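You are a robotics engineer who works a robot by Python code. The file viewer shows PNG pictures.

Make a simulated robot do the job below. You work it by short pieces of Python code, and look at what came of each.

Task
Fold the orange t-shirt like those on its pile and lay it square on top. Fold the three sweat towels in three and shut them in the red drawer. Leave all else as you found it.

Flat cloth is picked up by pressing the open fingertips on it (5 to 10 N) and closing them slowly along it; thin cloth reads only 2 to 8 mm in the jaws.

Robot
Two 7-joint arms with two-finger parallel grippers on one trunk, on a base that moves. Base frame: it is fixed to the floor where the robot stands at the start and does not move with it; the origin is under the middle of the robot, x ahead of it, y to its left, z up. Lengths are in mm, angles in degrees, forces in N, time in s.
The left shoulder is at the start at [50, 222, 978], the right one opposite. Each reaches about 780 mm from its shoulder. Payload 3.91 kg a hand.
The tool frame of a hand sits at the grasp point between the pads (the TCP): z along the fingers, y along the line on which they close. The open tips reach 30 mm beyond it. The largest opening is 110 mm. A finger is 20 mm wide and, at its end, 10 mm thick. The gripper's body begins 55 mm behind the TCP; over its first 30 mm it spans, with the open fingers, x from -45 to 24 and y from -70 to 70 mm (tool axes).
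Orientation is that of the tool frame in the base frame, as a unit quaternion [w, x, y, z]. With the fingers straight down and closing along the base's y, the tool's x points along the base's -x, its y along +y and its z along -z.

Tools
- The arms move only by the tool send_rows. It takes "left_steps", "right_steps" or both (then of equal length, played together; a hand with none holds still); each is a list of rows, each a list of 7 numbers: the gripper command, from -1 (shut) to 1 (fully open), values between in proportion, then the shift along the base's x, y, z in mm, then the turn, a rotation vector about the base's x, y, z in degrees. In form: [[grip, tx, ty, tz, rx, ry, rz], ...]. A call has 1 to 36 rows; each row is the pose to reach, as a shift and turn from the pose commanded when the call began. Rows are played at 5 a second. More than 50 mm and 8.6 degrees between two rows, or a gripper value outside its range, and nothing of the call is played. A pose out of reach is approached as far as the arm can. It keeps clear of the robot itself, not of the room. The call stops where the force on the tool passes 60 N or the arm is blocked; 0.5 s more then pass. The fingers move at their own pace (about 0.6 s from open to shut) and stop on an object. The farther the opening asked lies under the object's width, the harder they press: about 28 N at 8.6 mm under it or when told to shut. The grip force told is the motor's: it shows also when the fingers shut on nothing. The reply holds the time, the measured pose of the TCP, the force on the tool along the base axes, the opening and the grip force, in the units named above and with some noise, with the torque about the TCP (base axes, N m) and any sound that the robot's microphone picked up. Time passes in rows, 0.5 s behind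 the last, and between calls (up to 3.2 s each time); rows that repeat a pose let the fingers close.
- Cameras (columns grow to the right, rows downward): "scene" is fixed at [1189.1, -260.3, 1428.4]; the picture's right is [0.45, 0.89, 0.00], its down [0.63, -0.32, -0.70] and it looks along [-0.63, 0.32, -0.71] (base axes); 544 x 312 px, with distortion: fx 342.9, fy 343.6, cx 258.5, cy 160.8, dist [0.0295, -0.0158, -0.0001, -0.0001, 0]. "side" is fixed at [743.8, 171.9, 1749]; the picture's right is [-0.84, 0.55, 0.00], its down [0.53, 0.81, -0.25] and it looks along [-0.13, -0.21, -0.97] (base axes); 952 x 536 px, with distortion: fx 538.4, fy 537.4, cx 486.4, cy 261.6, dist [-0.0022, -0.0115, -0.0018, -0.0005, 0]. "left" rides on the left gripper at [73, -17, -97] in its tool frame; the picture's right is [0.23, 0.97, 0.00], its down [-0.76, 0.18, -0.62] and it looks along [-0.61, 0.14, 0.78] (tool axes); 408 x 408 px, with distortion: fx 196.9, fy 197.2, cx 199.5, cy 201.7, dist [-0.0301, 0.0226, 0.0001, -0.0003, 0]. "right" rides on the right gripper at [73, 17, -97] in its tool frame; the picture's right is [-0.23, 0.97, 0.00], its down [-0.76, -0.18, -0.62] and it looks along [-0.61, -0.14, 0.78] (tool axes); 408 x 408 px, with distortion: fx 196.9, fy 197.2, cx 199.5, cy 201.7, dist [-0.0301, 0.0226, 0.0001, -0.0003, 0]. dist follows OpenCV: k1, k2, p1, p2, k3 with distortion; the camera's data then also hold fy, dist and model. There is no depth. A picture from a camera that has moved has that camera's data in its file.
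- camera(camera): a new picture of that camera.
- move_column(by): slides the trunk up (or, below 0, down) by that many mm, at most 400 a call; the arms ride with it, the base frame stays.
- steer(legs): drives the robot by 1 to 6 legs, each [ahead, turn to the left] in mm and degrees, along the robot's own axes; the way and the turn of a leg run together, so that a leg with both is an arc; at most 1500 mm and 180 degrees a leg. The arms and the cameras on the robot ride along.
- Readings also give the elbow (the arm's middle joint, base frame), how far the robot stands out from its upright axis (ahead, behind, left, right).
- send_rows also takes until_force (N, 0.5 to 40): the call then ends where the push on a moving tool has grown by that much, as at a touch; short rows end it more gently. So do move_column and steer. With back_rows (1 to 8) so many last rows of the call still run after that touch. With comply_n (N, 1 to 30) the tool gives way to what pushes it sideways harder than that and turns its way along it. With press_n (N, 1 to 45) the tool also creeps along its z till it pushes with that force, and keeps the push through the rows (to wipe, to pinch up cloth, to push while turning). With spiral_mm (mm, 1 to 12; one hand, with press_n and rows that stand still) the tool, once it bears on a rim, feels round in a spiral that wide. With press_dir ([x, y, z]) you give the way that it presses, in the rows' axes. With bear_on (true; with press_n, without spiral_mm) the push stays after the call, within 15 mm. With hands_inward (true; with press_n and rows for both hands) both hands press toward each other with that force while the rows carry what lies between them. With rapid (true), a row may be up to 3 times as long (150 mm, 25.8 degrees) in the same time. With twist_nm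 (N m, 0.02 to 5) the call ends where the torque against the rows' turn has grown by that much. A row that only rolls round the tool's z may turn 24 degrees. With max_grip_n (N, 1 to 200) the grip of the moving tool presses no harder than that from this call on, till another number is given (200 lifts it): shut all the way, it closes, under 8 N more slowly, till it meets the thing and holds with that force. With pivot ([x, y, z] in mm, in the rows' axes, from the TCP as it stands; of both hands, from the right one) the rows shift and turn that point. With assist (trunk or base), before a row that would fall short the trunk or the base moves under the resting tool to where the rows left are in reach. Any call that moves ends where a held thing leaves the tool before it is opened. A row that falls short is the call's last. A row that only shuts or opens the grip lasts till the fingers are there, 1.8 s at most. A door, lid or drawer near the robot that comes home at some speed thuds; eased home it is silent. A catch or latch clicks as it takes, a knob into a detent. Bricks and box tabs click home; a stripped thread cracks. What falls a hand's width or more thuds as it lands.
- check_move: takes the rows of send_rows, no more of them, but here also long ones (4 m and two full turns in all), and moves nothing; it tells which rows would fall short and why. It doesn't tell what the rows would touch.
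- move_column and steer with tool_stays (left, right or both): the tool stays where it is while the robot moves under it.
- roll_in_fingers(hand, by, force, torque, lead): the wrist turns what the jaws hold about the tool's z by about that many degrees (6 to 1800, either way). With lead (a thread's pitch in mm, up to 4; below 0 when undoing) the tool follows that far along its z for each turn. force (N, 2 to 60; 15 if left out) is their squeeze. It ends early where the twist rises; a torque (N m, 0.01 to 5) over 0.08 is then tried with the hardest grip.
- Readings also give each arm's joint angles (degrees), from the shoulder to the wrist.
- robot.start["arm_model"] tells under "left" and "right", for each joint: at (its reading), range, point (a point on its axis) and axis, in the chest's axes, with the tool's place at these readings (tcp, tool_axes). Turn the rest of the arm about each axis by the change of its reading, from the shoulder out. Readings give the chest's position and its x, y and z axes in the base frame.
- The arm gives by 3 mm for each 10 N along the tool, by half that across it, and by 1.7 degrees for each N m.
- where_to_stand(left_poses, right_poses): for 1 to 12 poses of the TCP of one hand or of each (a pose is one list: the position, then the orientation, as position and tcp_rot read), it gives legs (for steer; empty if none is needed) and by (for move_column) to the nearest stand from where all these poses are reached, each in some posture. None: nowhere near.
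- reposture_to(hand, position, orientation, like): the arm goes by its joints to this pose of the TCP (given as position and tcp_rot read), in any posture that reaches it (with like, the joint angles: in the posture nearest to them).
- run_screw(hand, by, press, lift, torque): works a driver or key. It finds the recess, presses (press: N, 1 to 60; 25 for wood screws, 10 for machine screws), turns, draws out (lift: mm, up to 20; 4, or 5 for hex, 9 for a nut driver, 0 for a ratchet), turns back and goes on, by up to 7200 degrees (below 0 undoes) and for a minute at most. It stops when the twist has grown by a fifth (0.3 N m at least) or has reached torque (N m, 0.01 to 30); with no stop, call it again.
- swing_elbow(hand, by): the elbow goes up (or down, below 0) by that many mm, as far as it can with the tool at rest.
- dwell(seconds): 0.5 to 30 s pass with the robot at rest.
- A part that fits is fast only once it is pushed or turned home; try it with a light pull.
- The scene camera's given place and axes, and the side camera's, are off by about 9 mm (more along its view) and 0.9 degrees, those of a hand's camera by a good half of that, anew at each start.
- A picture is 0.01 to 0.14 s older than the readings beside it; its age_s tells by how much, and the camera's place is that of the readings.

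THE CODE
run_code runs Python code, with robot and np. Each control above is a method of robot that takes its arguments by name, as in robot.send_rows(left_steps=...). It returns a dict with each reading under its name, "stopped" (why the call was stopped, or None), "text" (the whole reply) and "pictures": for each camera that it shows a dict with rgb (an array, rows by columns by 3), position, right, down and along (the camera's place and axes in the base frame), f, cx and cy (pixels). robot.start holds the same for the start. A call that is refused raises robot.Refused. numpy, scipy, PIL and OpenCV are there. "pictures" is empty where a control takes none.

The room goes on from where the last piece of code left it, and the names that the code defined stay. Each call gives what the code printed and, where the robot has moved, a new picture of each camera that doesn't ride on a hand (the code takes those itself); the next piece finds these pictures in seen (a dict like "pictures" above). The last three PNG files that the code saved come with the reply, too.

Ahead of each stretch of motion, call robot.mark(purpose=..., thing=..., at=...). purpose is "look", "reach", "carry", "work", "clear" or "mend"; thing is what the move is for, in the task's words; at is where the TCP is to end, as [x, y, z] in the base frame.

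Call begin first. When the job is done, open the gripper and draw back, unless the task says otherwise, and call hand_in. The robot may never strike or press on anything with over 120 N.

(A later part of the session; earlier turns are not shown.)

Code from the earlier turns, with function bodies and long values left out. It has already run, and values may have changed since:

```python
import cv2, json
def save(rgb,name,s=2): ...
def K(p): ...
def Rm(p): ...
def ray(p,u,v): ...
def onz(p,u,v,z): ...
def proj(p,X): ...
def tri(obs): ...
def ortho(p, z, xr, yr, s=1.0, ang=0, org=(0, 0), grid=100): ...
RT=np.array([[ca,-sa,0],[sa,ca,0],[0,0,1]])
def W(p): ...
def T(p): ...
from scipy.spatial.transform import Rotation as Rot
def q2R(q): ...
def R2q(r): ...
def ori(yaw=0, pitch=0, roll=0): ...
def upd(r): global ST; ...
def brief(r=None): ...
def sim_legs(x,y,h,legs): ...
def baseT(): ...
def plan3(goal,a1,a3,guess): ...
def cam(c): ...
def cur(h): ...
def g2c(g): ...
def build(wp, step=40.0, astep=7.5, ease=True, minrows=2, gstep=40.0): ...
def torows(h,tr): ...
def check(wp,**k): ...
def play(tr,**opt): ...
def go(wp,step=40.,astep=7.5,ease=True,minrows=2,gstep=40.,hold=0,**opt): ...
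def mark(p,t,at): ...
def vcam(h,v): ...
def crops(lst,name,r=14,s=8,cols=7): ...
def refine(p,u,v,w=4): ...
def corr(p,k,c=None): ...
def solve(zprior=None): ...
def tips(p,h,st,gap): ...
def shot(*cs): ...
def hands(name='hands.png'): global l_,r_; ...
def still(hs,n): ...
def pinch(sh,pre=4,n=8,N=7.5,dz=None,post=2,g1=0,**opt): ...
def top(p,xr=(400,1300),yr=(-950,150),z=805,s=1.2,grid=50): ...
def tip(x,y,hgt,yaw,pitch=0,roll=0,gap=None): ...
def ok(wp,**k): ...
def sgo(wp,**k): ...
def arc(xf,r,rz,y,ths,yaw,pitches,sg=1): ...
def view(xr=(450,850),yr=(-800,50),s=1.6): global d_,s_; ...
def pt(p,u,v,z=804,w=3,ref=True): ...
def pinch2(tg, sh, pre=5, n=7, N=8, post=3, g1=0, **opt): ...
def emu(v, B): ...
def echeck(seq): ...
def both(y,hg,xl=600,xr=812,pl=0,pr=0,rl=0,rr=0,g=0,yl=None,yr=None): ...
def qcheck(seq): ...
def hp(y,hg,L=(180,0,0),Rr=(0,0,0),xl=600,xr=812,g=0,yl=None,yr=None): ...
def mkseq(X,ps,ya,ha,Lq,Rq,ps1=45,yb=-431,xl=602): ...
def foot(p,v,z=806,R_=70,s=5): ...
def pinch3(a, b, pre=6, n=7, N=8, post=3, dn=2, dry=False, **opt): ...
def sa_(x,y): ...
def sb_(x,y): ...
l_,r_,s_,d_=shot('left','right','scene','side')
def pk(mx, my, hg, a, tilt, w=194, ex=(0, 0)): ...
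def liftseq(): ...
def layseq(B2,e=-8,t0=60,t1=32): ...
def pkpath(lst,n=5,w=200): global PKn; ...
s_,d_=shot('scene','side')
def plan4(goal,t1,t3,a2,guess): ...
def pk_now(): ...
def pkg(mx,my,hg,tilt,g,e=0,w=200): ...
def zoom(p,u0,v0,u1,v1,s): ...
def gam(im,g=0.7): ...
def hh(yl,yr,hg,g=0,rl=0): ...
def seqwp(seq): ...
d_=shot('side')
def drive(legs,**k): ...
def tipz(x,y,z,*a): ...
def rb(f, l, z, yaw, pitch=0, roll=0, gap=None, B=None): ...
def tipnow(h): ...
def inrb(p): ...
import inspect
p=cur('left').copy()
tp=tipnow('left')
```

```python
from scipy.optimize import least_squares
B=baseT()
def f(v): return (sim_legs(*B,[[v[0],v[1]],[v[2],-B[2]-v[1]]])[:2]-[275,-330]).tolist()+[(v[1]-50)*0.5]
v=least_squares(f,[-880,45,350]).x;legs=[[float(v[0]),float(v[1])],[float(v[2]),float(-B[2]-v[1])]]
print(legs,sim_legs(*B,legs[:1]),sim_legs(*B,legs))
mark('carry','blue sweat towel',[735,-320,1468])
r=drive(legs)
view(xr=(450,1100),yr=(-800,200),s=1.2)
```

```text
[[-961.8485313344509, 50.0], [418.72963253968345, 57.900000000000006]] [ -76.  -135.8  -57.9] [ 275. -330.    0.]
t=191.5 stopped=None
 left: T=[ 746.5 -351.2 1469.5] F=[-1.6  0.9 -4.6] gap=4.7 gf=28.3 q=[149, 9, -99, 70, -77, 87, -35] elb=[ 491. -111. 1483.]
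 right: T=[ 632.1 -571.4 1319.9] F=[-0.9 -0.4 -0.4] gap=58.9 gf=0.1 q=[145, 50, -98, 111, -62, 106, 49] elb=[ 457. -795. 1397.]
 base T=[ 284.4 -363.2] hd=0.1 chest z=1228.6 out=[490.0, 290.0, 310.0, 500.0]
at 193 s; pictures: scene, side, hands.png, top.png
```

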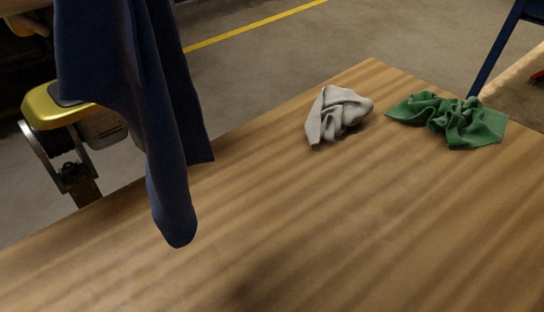

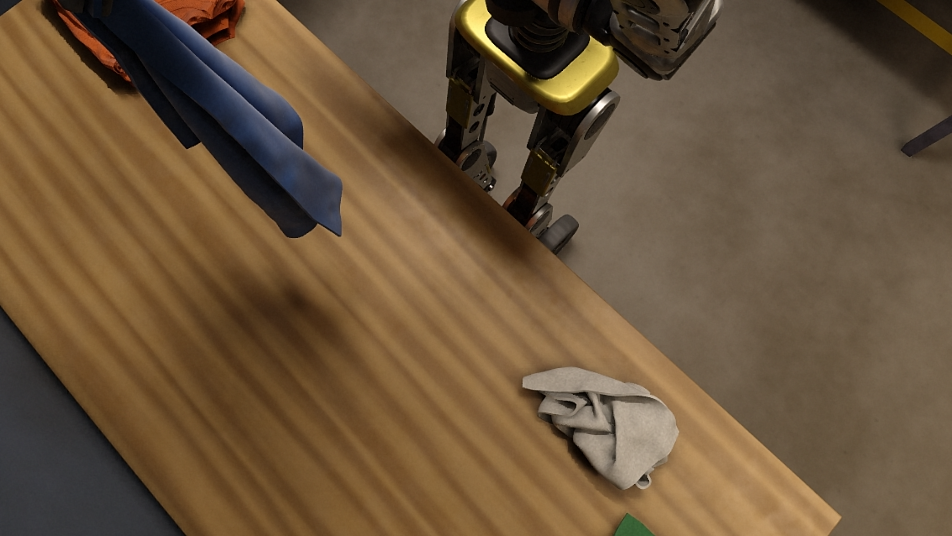

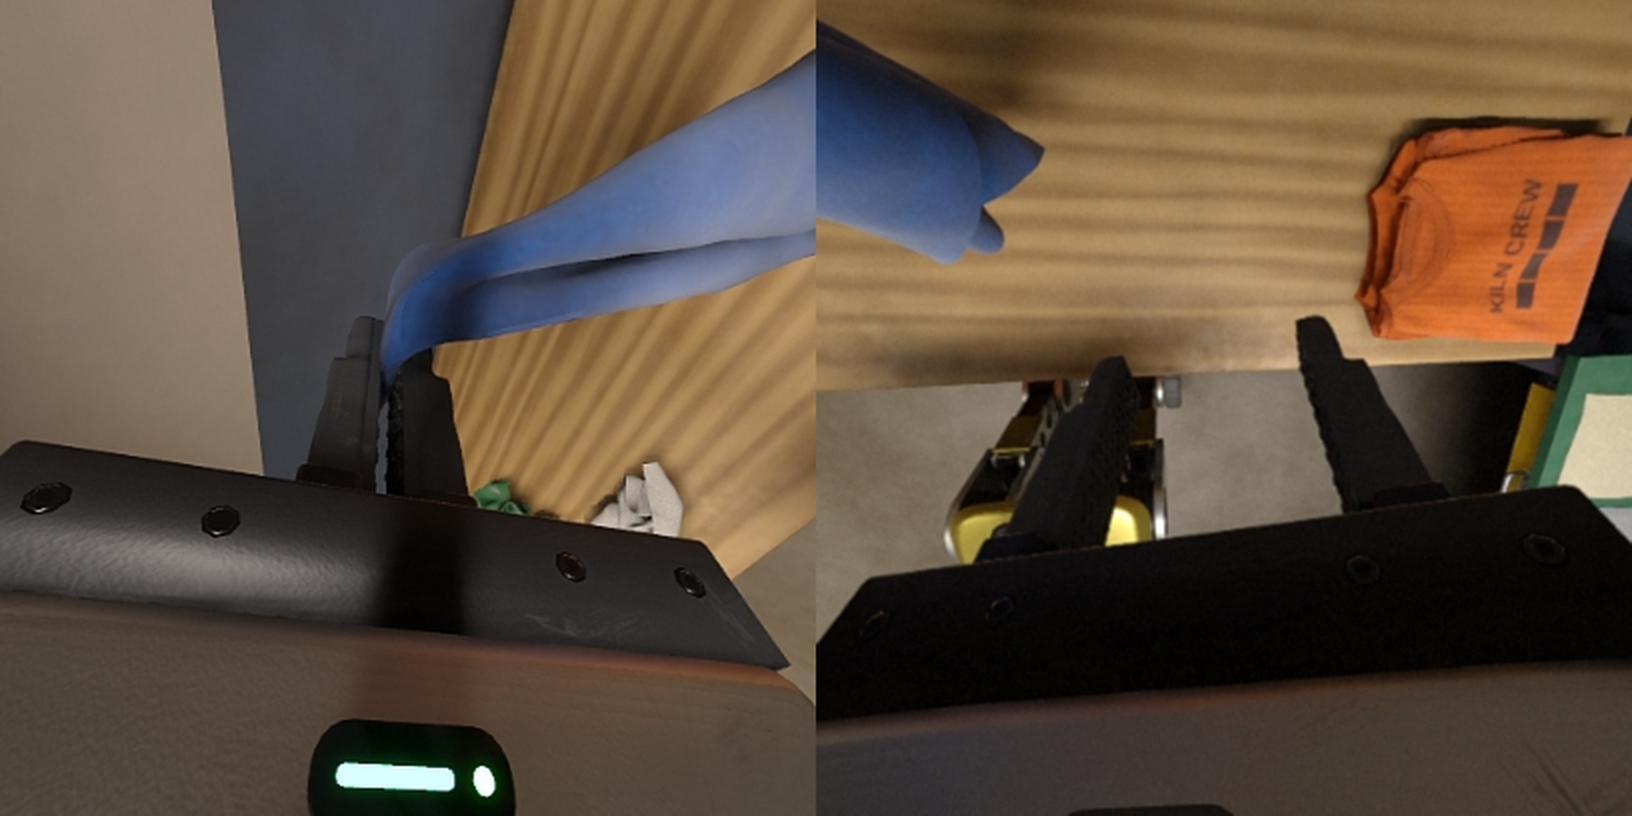

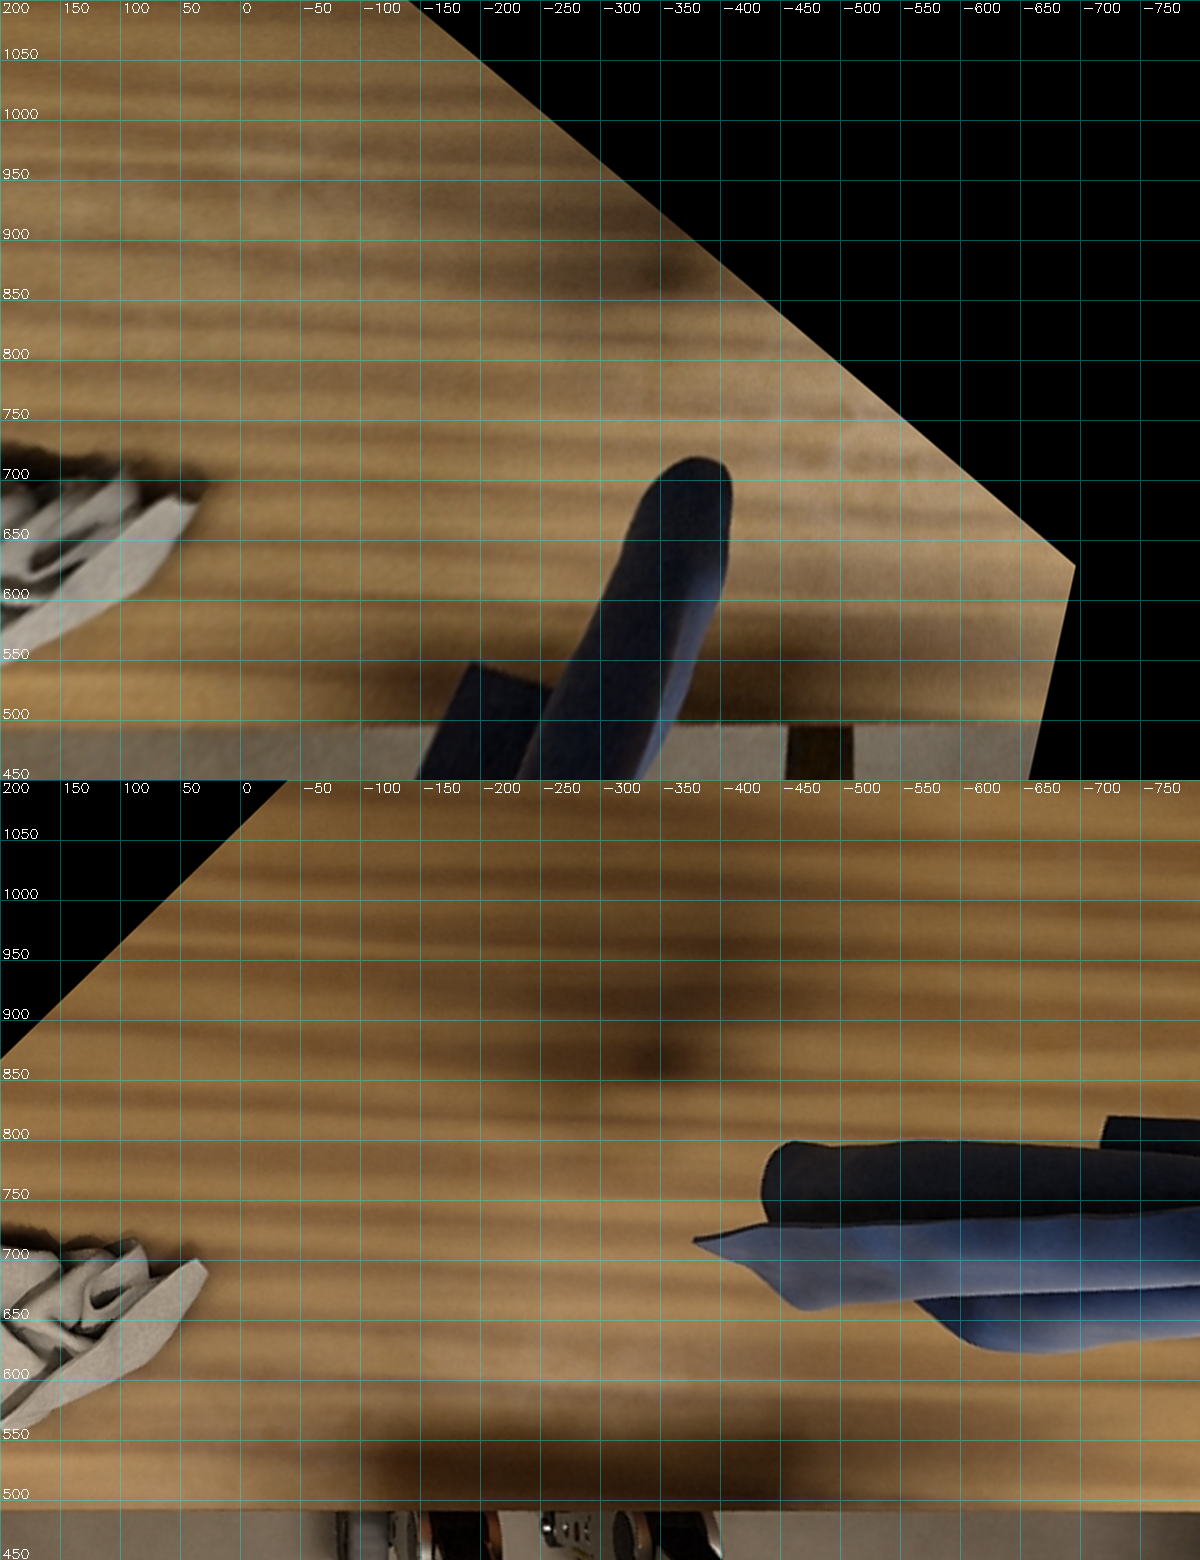

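```python
def zg(p,u0,v0,u1,v1,s,g=0.55,grid=20):
    im=p['rgb'][v0:v1,u0:u1].astype(float)/255
    im=(np.clip(im,0,1)**g*255).astype(np.uint8)
    im=cv2.resize(im,None,fx=s,fy=s,interpolation=cv2.INTER_CUBIC)
    for u in range((u0//grid+1)*grid,u1,grid):
        x=int((u-u0+0.5)*s);cv2.line(im,(x,0),(x,8),(255,255,0),1);cv2.putText(im,str(u),(x-12,20),0,0.4,(255,255,0),1)
    for v in range((v0//grid+1)*grid,v1,grid):
        y=int((v-v0+0.5)*s);cv2.line(im,(0,y),(8,y),(255,255,0),1);cv2.putText(im,str(v),(10,y+4),0,0.4,(255,255,0),1)
    return im
save(zg(s_,30,0,250,260,4,0.45),'a.png',1)
save(zg(d_,60,0,360,260,4,0.55),'b.png',1)
save(zg(r_,0,0,140,150,6,0.7),'c.png',1)
```

```text
(im, g=0.7)
at 193 s; pictures: a.png, b.png, c.png
```

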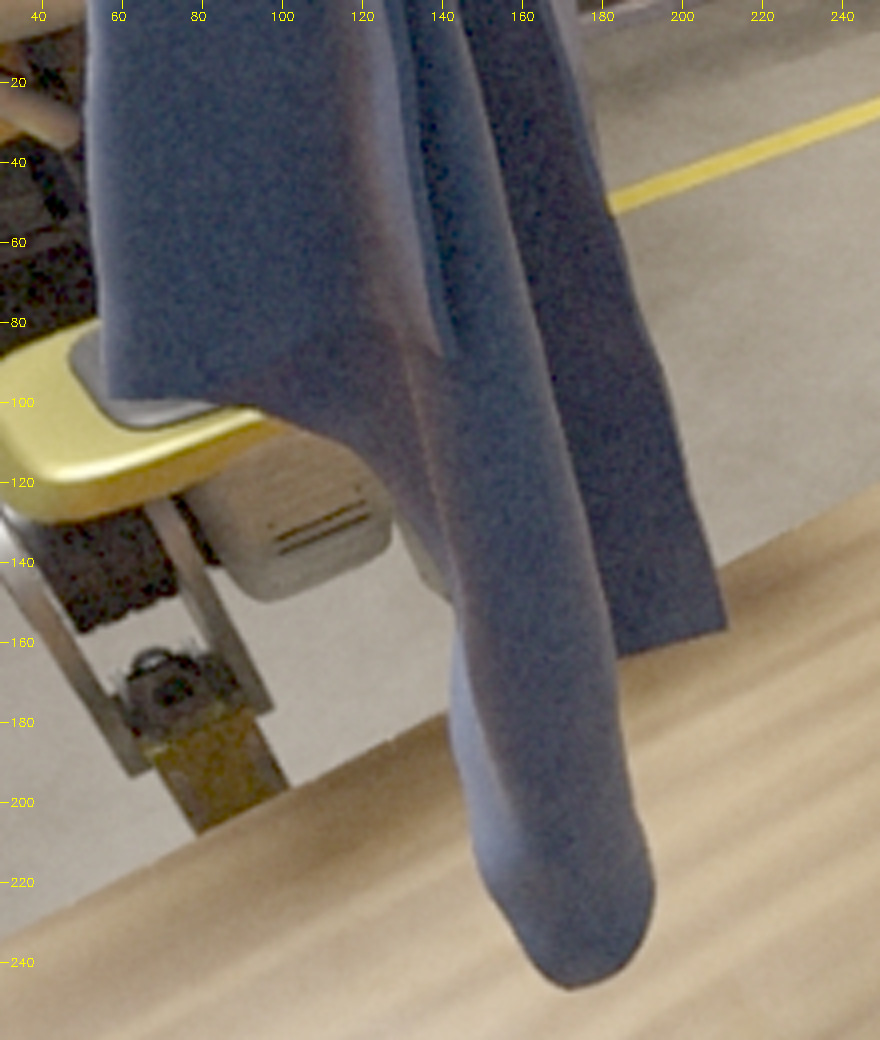

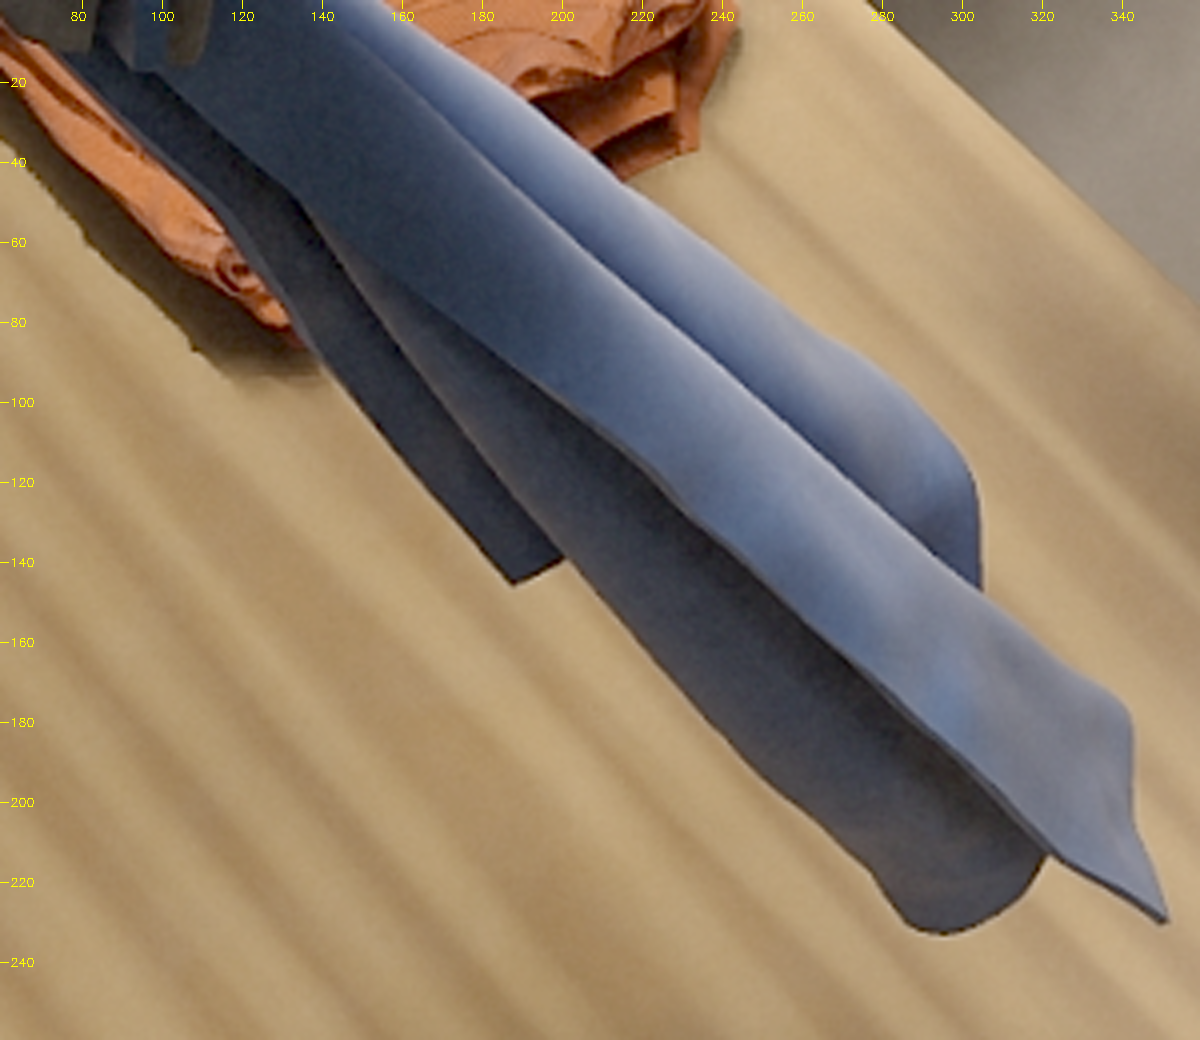

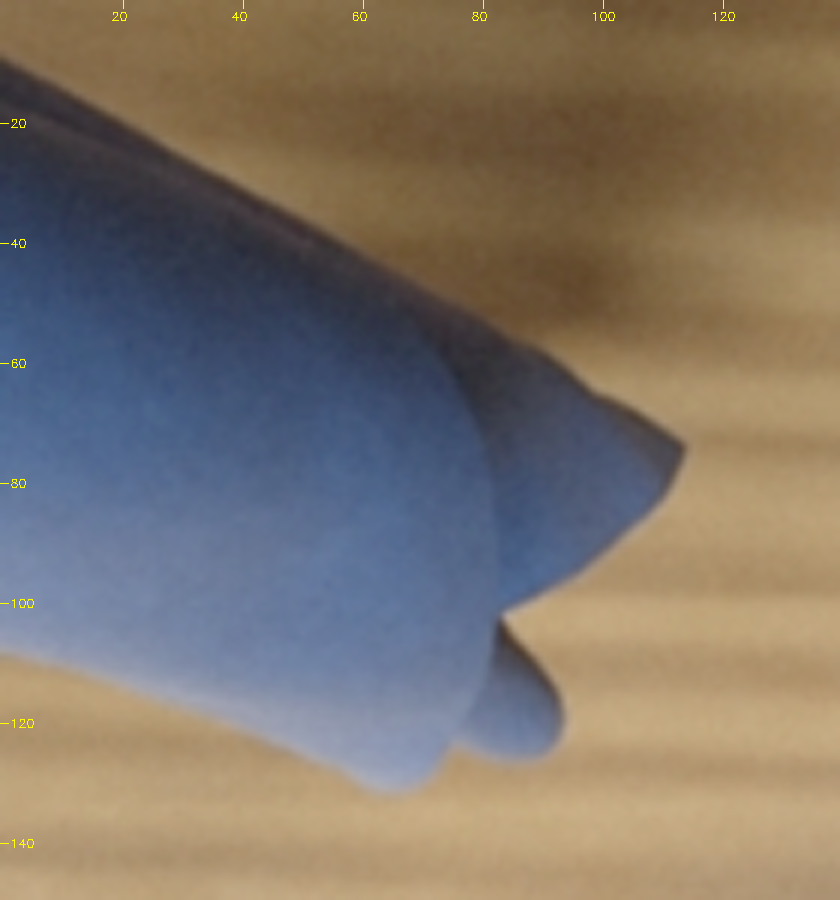

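```python
tp=tipnow('left');print('tip',tp,cur('left'))
for n,o in [('D',[(s_,210.5,156.5),(d_,351,230)]),('C',[(r_,113.5,74),(s_,172,246.5),(d_,295,233)]),('B',[(s_,140,88),(d_,188,145)]),('E',[(s_,57,99),(r_,68,129)])]:
    X,e=tri(o);X=T(X);print(n,np.round(X),e,np.linalg.norm(X-tp))
# side-camera ray of B and of a point along its lower edge
for uv in [(188,145),(200,139.5),(140,90),(116,52)]:
    print(uv,[np.round(T(onz(d_,*uv,z))).tolist() for z in (1100,1130,1160,1200,1250,1300)])
for uv in [(140,88),(130,40),(124,0),(131,0),(135,50)]:
    print(uv,[np.round(T(onz(s_,*uv,z))).tolist() for z in (1130,1160,1200,1250,1280)])
```

```text
tip [ 768.8 -351.3 1449.5] [ 746.5 -351.2 1469.5   84.4   48.1   -0.2    0. ]
D [ 726. -296. 1005.] [0.3, 0.3] 449.8847864848616
C [ 783. -415.  897.] [8.2, 12.3, 12.9] 556.4977846576704
B [ 792. -404. 1221.] [2.1, 2.1] 235.61288562212255
E [ 678. -457. 1184.] [14.6, 14.6] 299.82493219861436
(188, 145) [[800.0, -495.0, 1100.0], [798.0, -472.0, 1130.0], [797.0, -449.0, 1160.0], [794.0, -418.0, 1200.0], [791.0, -379.0, 1250.0], [788.0, -340.0, 1300.0]]
(200, 139.5) [[784.0, -490.0, 1100.0], [783.0, -467.0, 1130.0], [782.0, -444.0, 1160.0], [781.0, -413.0, 1200.0], [779.0, -375.0, 1250.0], [777.0, -336.0, 1300.0]]
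(140, 90) [[795.0, -606.0, 1100.0], [794.0, -577.0, 1130.0], [792.0, -549.0, 1160.0], [790.0, -511.0, 1200.0], [787.0, -463.0, 1250.0], [785.0, -416.0, 1300.0]]
(116, 52) [[783.0, -677.0, 1100.0], [782.0, -645.0, 1130.0], [781.0, -614.0, 1160.0], [780.0, -571.0, 1200.0], [778.0, -518.0, 1250.0], [776.0, -465.0, 1300.0]]
(140, 88) [[648.0, -357.0, 1130.0], [694.0, -373.0, 1160.0], [757.0, -394.0, 1200.0], [834.0, -420.0, 1250.0], [881.0, -435.0, 1280.0]]
(130, 40) [[493.0, -299.0, 1130.0], [555.0, -320.0, 1160.0], [639.0, -349.0, 1200.0], [743.0, -385.0, 1250.0], [805.0, -407.0, 1280.0]]
(124, 0) [[308.0, -224.0, 1130.0], [390.0, -253.0, 1160.0], [498.0, -292.0, 1200.0], [633.0, -341.0, 1250.0], [714.0, -370.0, 1280.0]]
(131, 0) [[318.0, -212.0, 1130.0], [398.0, -242.0, 1160.0], [505.0, -283.0, 1200.0], [639.0, -334.0, 1250.0], [719.0, -364.0, 1280.0]]
(135, 50) [[534.0, -309.0, 1130.0], [592.0, -329.0, 1160.0], [669.0, -357.0, 1200.0], [767.0, -391.0, 1250.0], [825.0, -412.0, 1280.0]]
at 193 s; pictures: none, as the robot has not moved
```

```python
wl=[tipz(745,-340,1440,40,36,-36,0),tipz(720,-323,1425,-5,0,-48,0)]
# left: a pure turn about the vertical
def turnz(v,a,p,gap=None):
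    r=Rot.from_euler('z',a,degrees=True)*Rot.from_euler('x',v[5],degrees=True)*Rot.from_euler('y',-v[4],degrees=True)*Rot.from_euler('z',v[3],degrees=True)
    ro,pi,ya=r.as_euler('XYZ',degrees=True);ya+=360*np.round((v[3]+a-ya)/360)
    return tipz(*p,ya,-pi,ro,gap)
c=cur('left');p0=tipnow('left');p1=np.array([722,-323,1425.])
wl=[turnz(c,-90*k,p0+(p1-p0)*k,0) for k in (1/3,2/3,1)]
print(cur('right'))
wr=[[640,-560,1290,-143,0,28,45],[655,-520,1245,-116,0,56,35],[668,-470,1215,-90,0,80,28]]
check({'left':wl,'right':wr},astep=7)
```

```text
[ 632.1 -571.4 1319.9 -168.2   17.    -5.9   60. ]
18 rows: every row is in reach
at 196 s; pictures: scene, side
```

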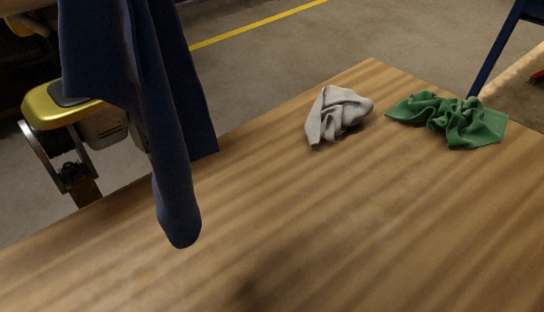

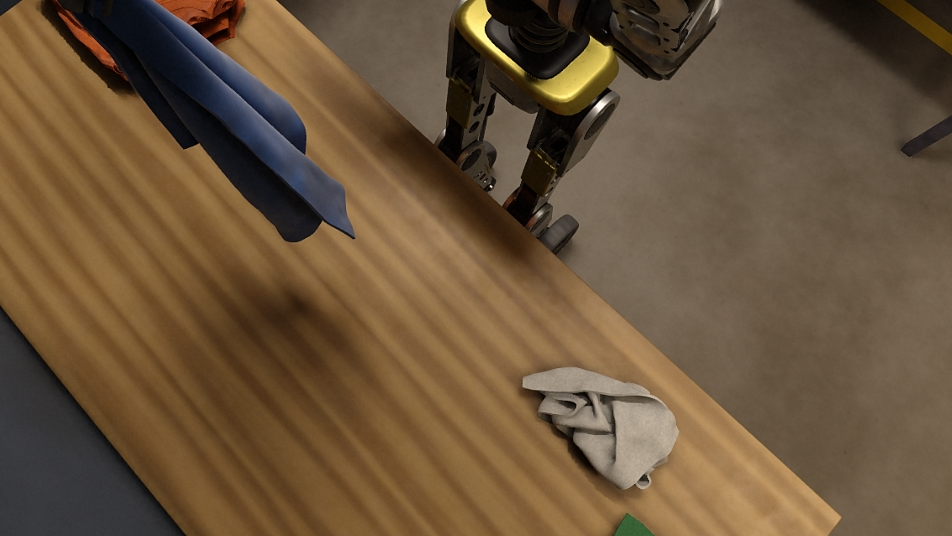

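```python
mark('reach','blue sweat towel',wr[-1])
go({'left':wl,'right':wr},astep=7)
hands()
```

```text
t=200.5 stopped=None
 left: T=[ 721.6 -300.  1445.4] F=[ 2.7 -1.5 -1.6] gap=4.7 gf=28.0 q=[121, 28, -69, 65, -46, 92, -125] elb=[ 567.  -15. 1375.]
 right: T=[ 667.6 -470.  1215. ] F=[-0.4 -2.9  1.8] gap=29.8 gf=0.1 q=[86, 70, -82, 117, -18, 45, -73] elb=[ 457. -853. 1224.]
 base T=[ 284.6 -363.2] hd=0.1 chest z=1228.9 out=[480.0, 290.0, 420.0, 560.0]
at 201 s; pictures: scene, side, hands.png
```

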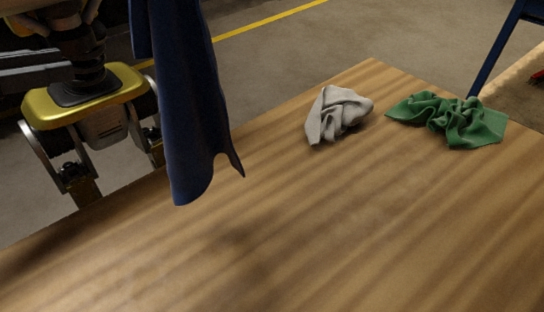

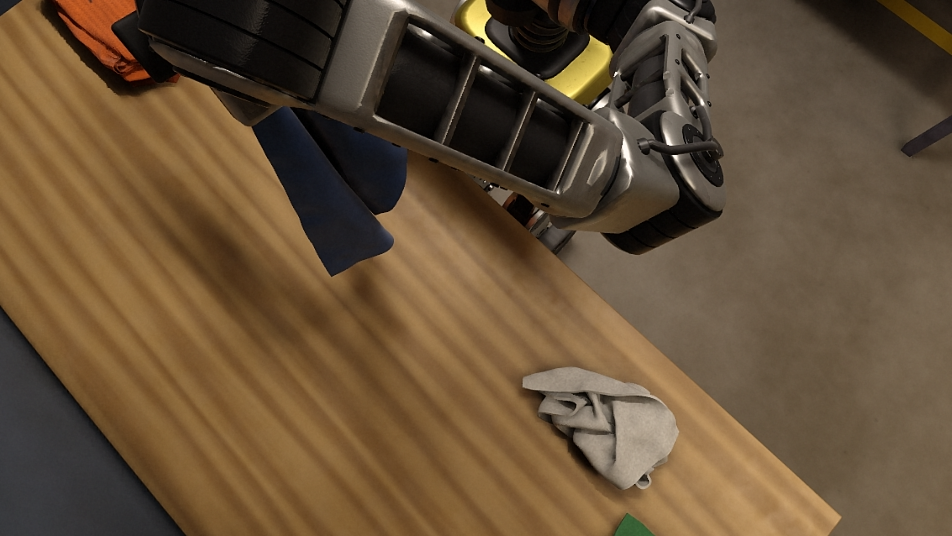

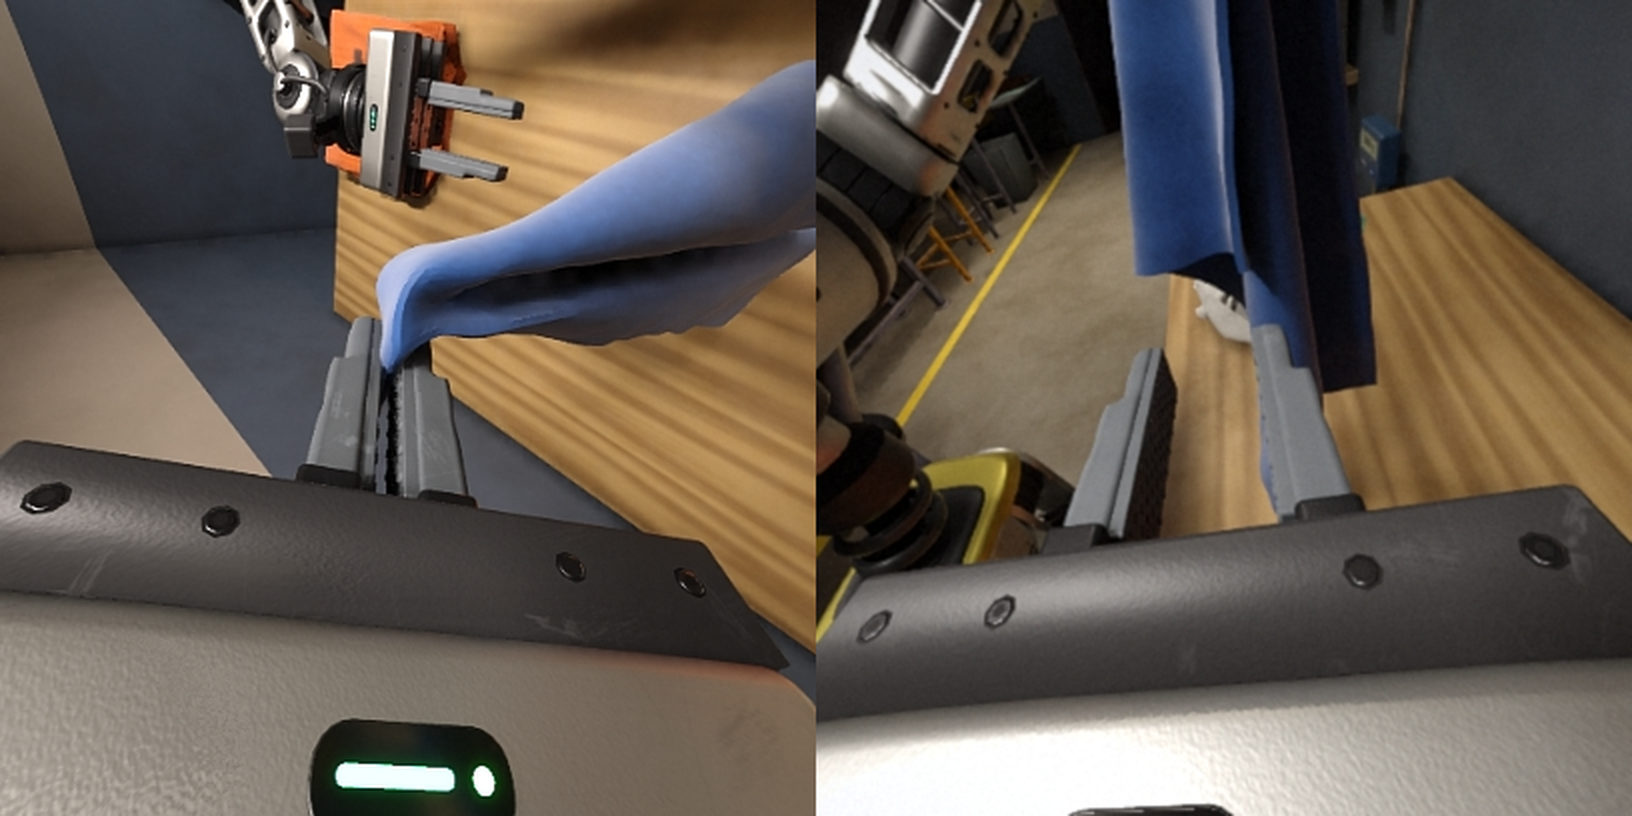

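```python
l_,r_,s_,d_=shot('left','right','scene','side')
save(zg(r_,130,0,300,220,5,0.6),'a.png',1)
save(zg(s_,100,0,260,120,6,0.45),'b.png',1)
save(zg(l_,170,0,408,200,4,0.8),'c.png',1)
```

```text
at 204 s; pictures: a.png, b.png, c.png
```

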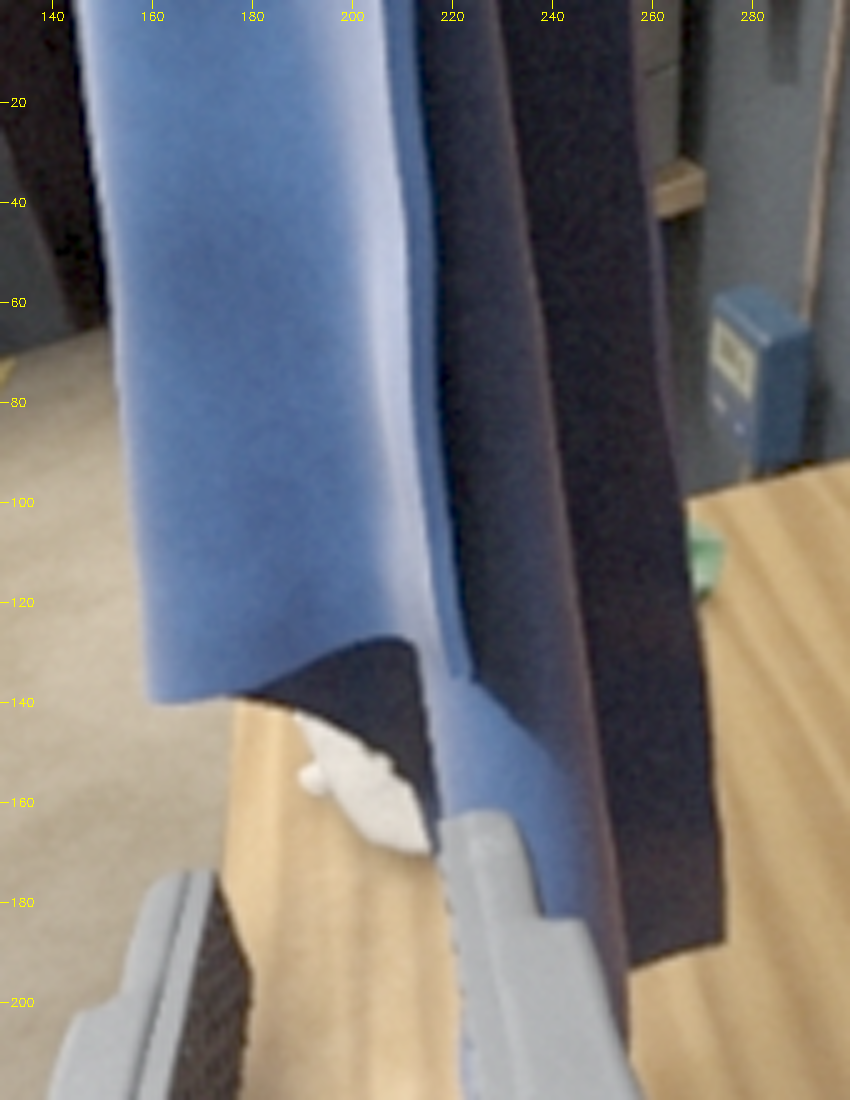

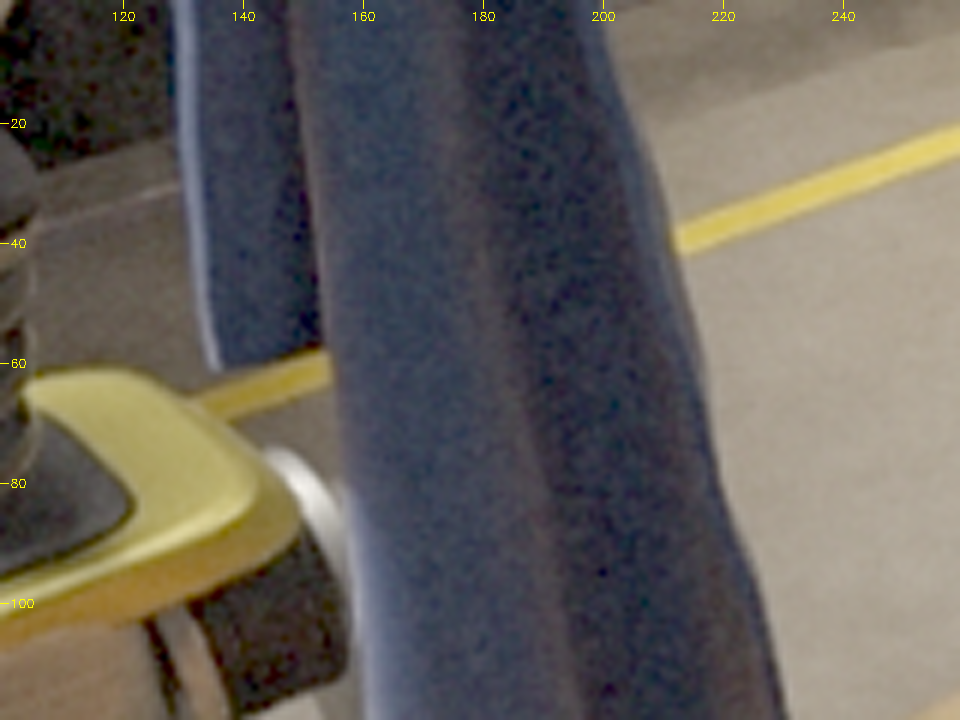

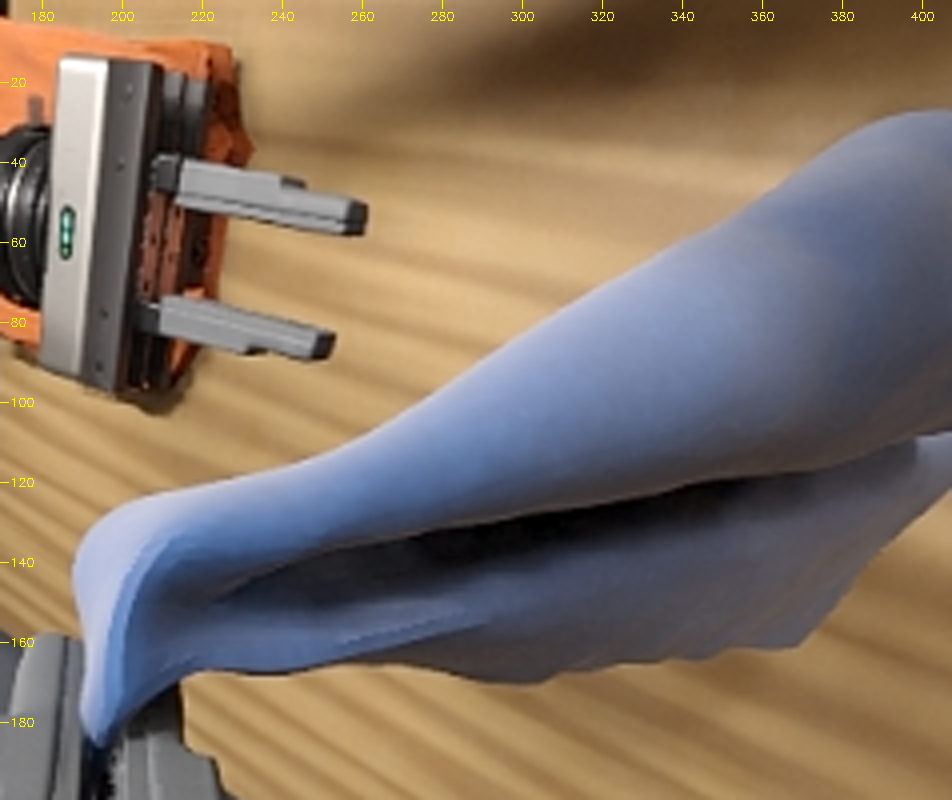

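```python
X,e=tri([(r_,221.5,135.5),(s_,135.5,61)]);Bc=T(X);print(Bc,e)
X,e=tri([(r_,221.5,135.5),(s_,135.5,61),(l_,343,57)]);print(T(X),e)
X,e=tri([(r_,211,0),(s_,130,20)]);print(T(X),e)
def onp(p,u,v,ax,val):
    o,d=ray(p,u,v);o=T(o);d=RT.T@d;return o+d*(val-o[ax])/d[ax]
for uv in [(208,127),(190,133),(175,138.5)]: print(uv,np.round(onp(r_,*uv,1,Bc[1]+30)),np.round(onp(r_,*uv,1,Bc[1]+60)))
print(onp(s_,153,58,0,Bc[0]), onp(s_,130,20,0,Bc[0]), onp(r_,211,0,1,Bc[1]))
print(proj(l_,W(Bc)),tipnow('right'))
```

```text
[ 691.  -367.9 1195.9] [1.0, 1.0]
[ 662.3 -346.9 1179.8] [29.8, 10.1, 28.2]
[ 705.1 -366.7 1273.1] [17.5, 17.5]
(208, 127) [ 679. -338. 1191.] [ 678. -308. 1175.]
(190, 133) [ 658. -338. 1189.] [ 654. -308. 1173.]
(175, 138.5) [ 639. -338. 1187.] [ 632. -308. 1170.]
[ 691.  -343.4 1192.9] [ 691.  -360.7 1248.2] [ 698.5 -367.9 1289.5]
[[294.8 100. ]] [ 667.6 -440.5 1209.8]
at 204 s; pictures: none, as the robot has not moved
```

```python
c=cur('right')
wr=[turnz(c,6,[692,-395,1213],24),turnz(c,10,[690,-365,1212],22),turnz(c,10,[685,-340,1209],22)]
mark('reach','blue sweat towel',wr[-1])
sgo({'right':wr},step=25)
r_,s_=shot('right','scene')
save(np.hstack([zg(r_,130,60,300,260,4,0.6),zg(s_,70,0,230,160,5,0.45)]),'a.png',1)
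```

```text
6 rows: every row is in reach
t=206.1 stopped=None
 left: T=[ 721.8 -300.3 1445.2] F=[ 1.2 -1.2 -2. ] gap=4.7 gf=28.0 q=[121, 28, -69, 65, -46, 92, -125] elb=[ 567.  -15. 1375.]
 right: T=[ 690.  -368.5 1214.3] F=[-0.3 -3.1  3.4] gap=23.8 gf=0.1 q=[88, 47, -84, 105, -20, 44, -72] elb=[ 553. -785. 1223.]
 base T=[ 284.6 -363.2] hd=0.1 chest z=1228.9 out=[480.0, 290.0, 420.0, 490.0]
at 206 s; pictures: scene, side, a.png
```

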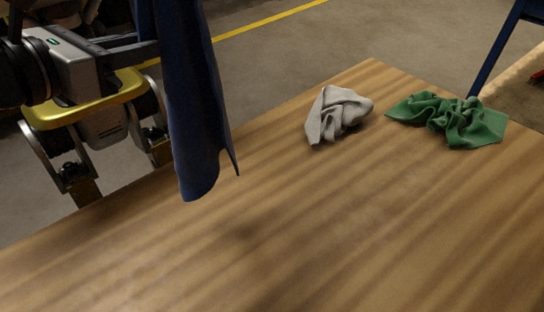

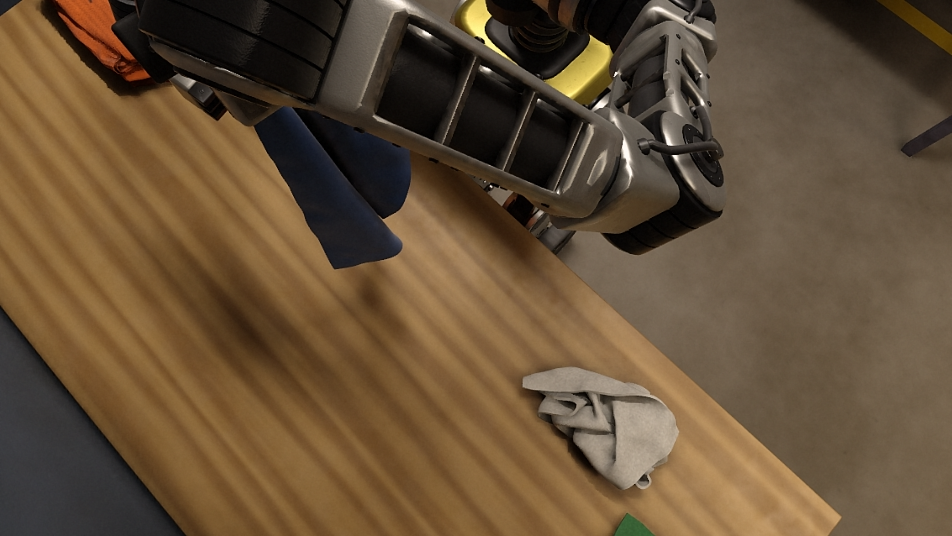

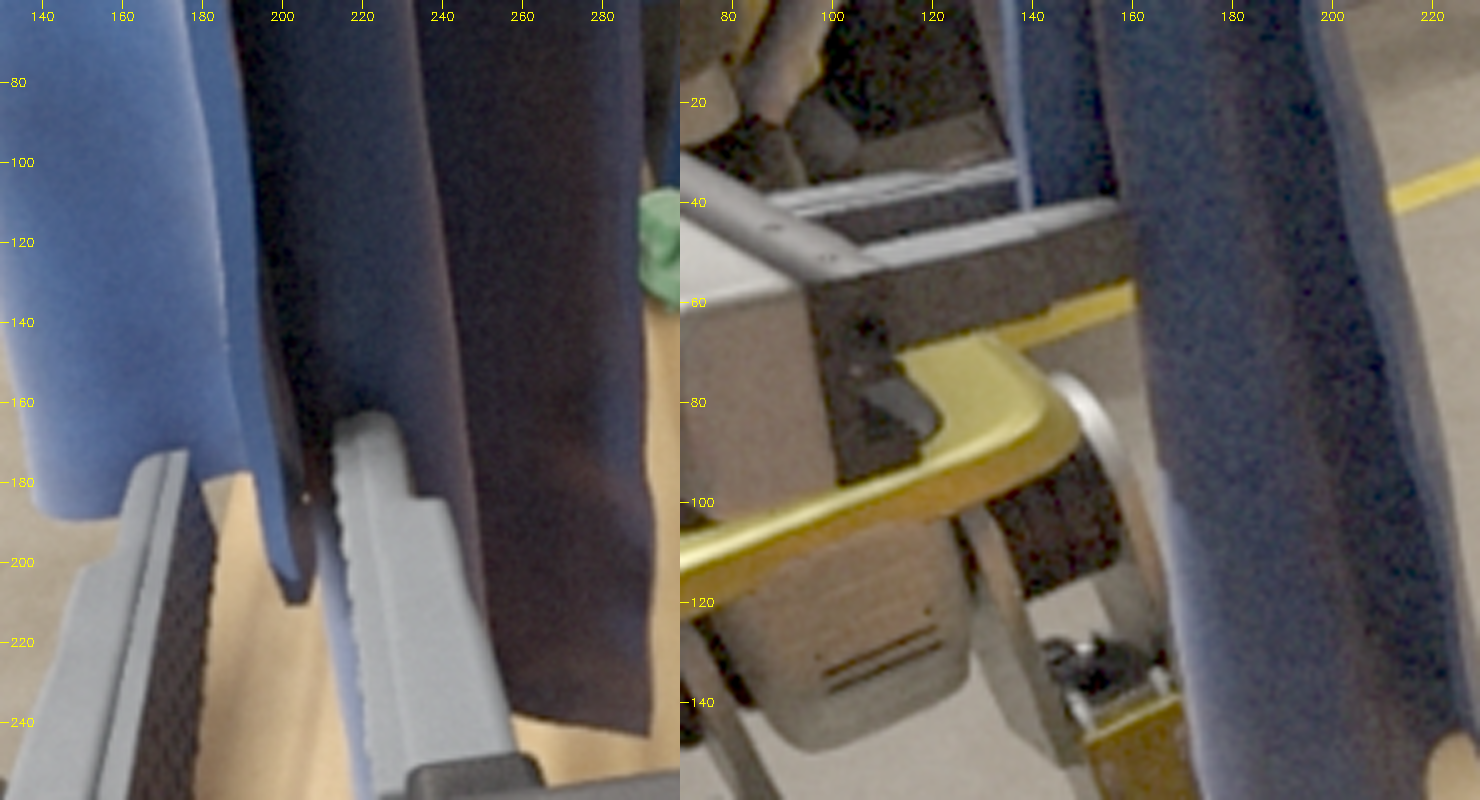

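```python
mark('work','blue sweat towel',cur('right'))
go({'right':[[None]*6+[0]]},minrows=3,ease=False)
def two(x,z,pitch,w=240,yc=-363,roll=0,gap=0,dy=0):
    return {'left':tipz(x,yc+w/2,z,90,pitch,-roll,gap),'right':tipz(x,yc-w/2,z,-90,pitch,roll,gap)}
for x,z,p in [(560,1300,0),(560,1300,20),(580,1300,30),(600,1320,30),(640,1330,35),(900,960,35),(880,805,0),(860,805,0),(840,805,0),(550,805,0),(520,805,0)]:
    print(x,z,p);echeck([(None,two(680,1320,35)),(None,two(x,z,p))])
```

```text
t=212.5 stopped=None
 left: T=[ 721.8 -300.3 1445.2] F=[ 1.2 -1.2 -2. ] gap=4.7 gf=28.2 q=[121, 28, -69, 65, -46, 92, -125] elb=[ 567.  -15. 1375.]
 right: T=[ 690.3 -368.9 1214.4] F=[-0.3 -3.2  3.5] gap=3.2 gf=22.7 q=[88, 47, -84, 105, -20, 44, -72] elb=[ 553. -785. 1223.]
 base T=[ 284.6 -363.2] hd=0.1 chest z=1228.9 out=[480.0, 290.0, 420.0, 490.0]
560 1300 0
every row is in reach
560 1300 20
left hand would fall short: row 2 (row 2: the arm would meet the robot's body; short by 64.0 mm and 9.0 degrees; no clear posture reaches the last pose from here; it does with the base -100.0 mm ahead and 0.0 to the left; it does with the tool turned by [-14.0, -3.0, -5.0] degrees about the base axes; with assist the robot looks for a place from which the rows are in reach)
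580 1300 30
left hand would fall short: row 2 (row 2: the arm would meet the robot's body; short by 64.0 mm and 4.0 degrees; the last pose is in reach with the trunk moved by -200.0 mm; with assist the robot looks for a place from which the rows are in reach)
600 1320 30
left hand would fall short: row 2 (row 2: the arm would meet the robot's body; short by 40.0 mm and 3.0 degrees; the last pose is in reach with the trunk moved by -150.0 mm; with assist the robot looks for a place from which the rows are in reach)
640 1330 35
left hand would fall short: row 2 (row 2: the arm would meet the robot's body; short by 9.0 mm and 0.0 degrees; the last pose is in reach with the trunk moved by -50.0 mm; with assist the robot looks for a place from which the rows are in reach)
900 960 35
every row is in reach
880 805 0
left hand would fall short: row 2 (row 2: the arm is stretched; short by 3.0 mm and 0.0 degrees; the last pose is in reach with the trunk moved by -50.0 mm; with assist the robot looks for a place from which the rows are in reach)
860 805 0
every row is in reach
840 805 0
every row is in reach
550 805 0
every row is in reach
520 805 0
every row is in reach
at 213 s; pictures: scene, side
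```

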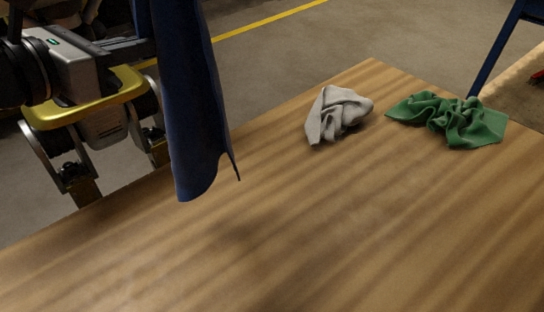

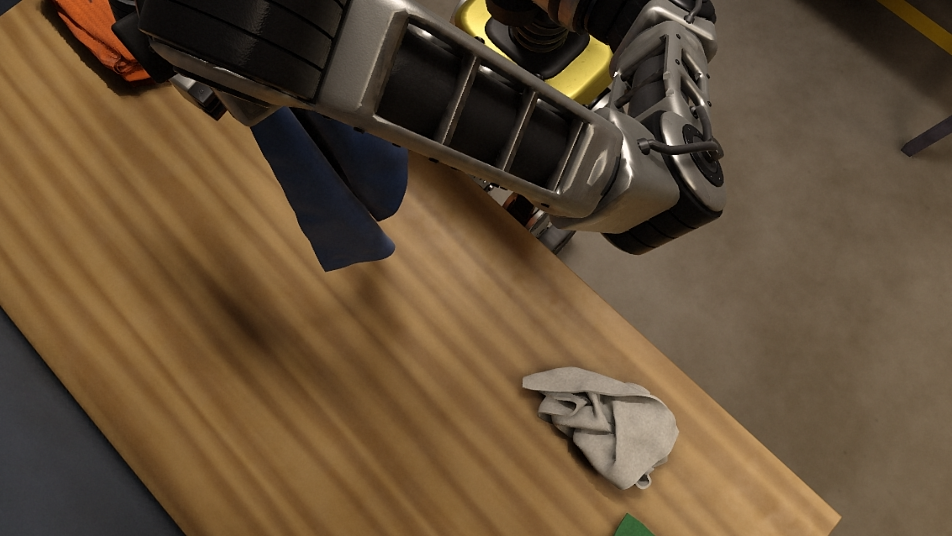

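```python
def spread(end,n=5,dmax=None):
    a={h:cur(h) for h in ('left','right')};b={h:np.array(end[h],float) for h in a}
    m0=(a['left'][:3]+a['right'][:3])/2;m1=(b['left'][:3]+b['right'][:3])/2
    v0=a['left'][:3]-a['right'][:3];v1=b['left'][:3]-b['right'][:3]
    n0,n1=np.linalg.norm(v0),np.linalg.norm(v1);ax=np.cross(v0,v1);an=np.arctan2(np.linalg.norm(ax),v0@v1);ax/=np.linalg.norm(ax)
    wp={'left':[],'right':[]}
    for k in np.linspace(0,1,n+1)[1:]:
        v=Rot.from_rotvec(ax*an*k).apply(v0)/n0*(n0+(n1-n0)*k-12*np.sin(np.pi*k));m=m0+(m1-m0)*k
        for h,s in (('left',1),('right',-1)):
            wp[h].append([*(m+s*v/2),*(a[h][3:6]+(b[h][3:6]-a[h][3:6])*k),0])
    return wp
wp=spread(two(590,1322,0,w=236))
mark('work','blue sweat towel',wp['right'][-1])
sgo(wp,astep=7)
view(xr=(450,1100),yr=(-800,200),s=1.2)
```

```text
17 rows: every row is in reach
t=216.9 stopped=None
 left: T=[ 589.9 -244.7 1351.6] F=[ 0.1 -0.4 -0.7] gap=4.6 gf=27.8 q=[147, 32, -98, 97, -38, 106, -21] elb=[ 484.    6. 1446.]
 right: T=[ 589.4 -481.2 1351.8] F=[ 0.7  1.5 -0.5] gap=3.1 gf=22.7 q=[148, 34, -99, 98, -38, 106, -22] elb=[ 476. -728. 1447.]
 base T=[ 284.6 -363.2] hd=0.1 chest z=1228.7 out=[360.0, 290.0, 430.0, 430.0]
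at 218 s; pictures: scene, side, hands.png, top.png
```

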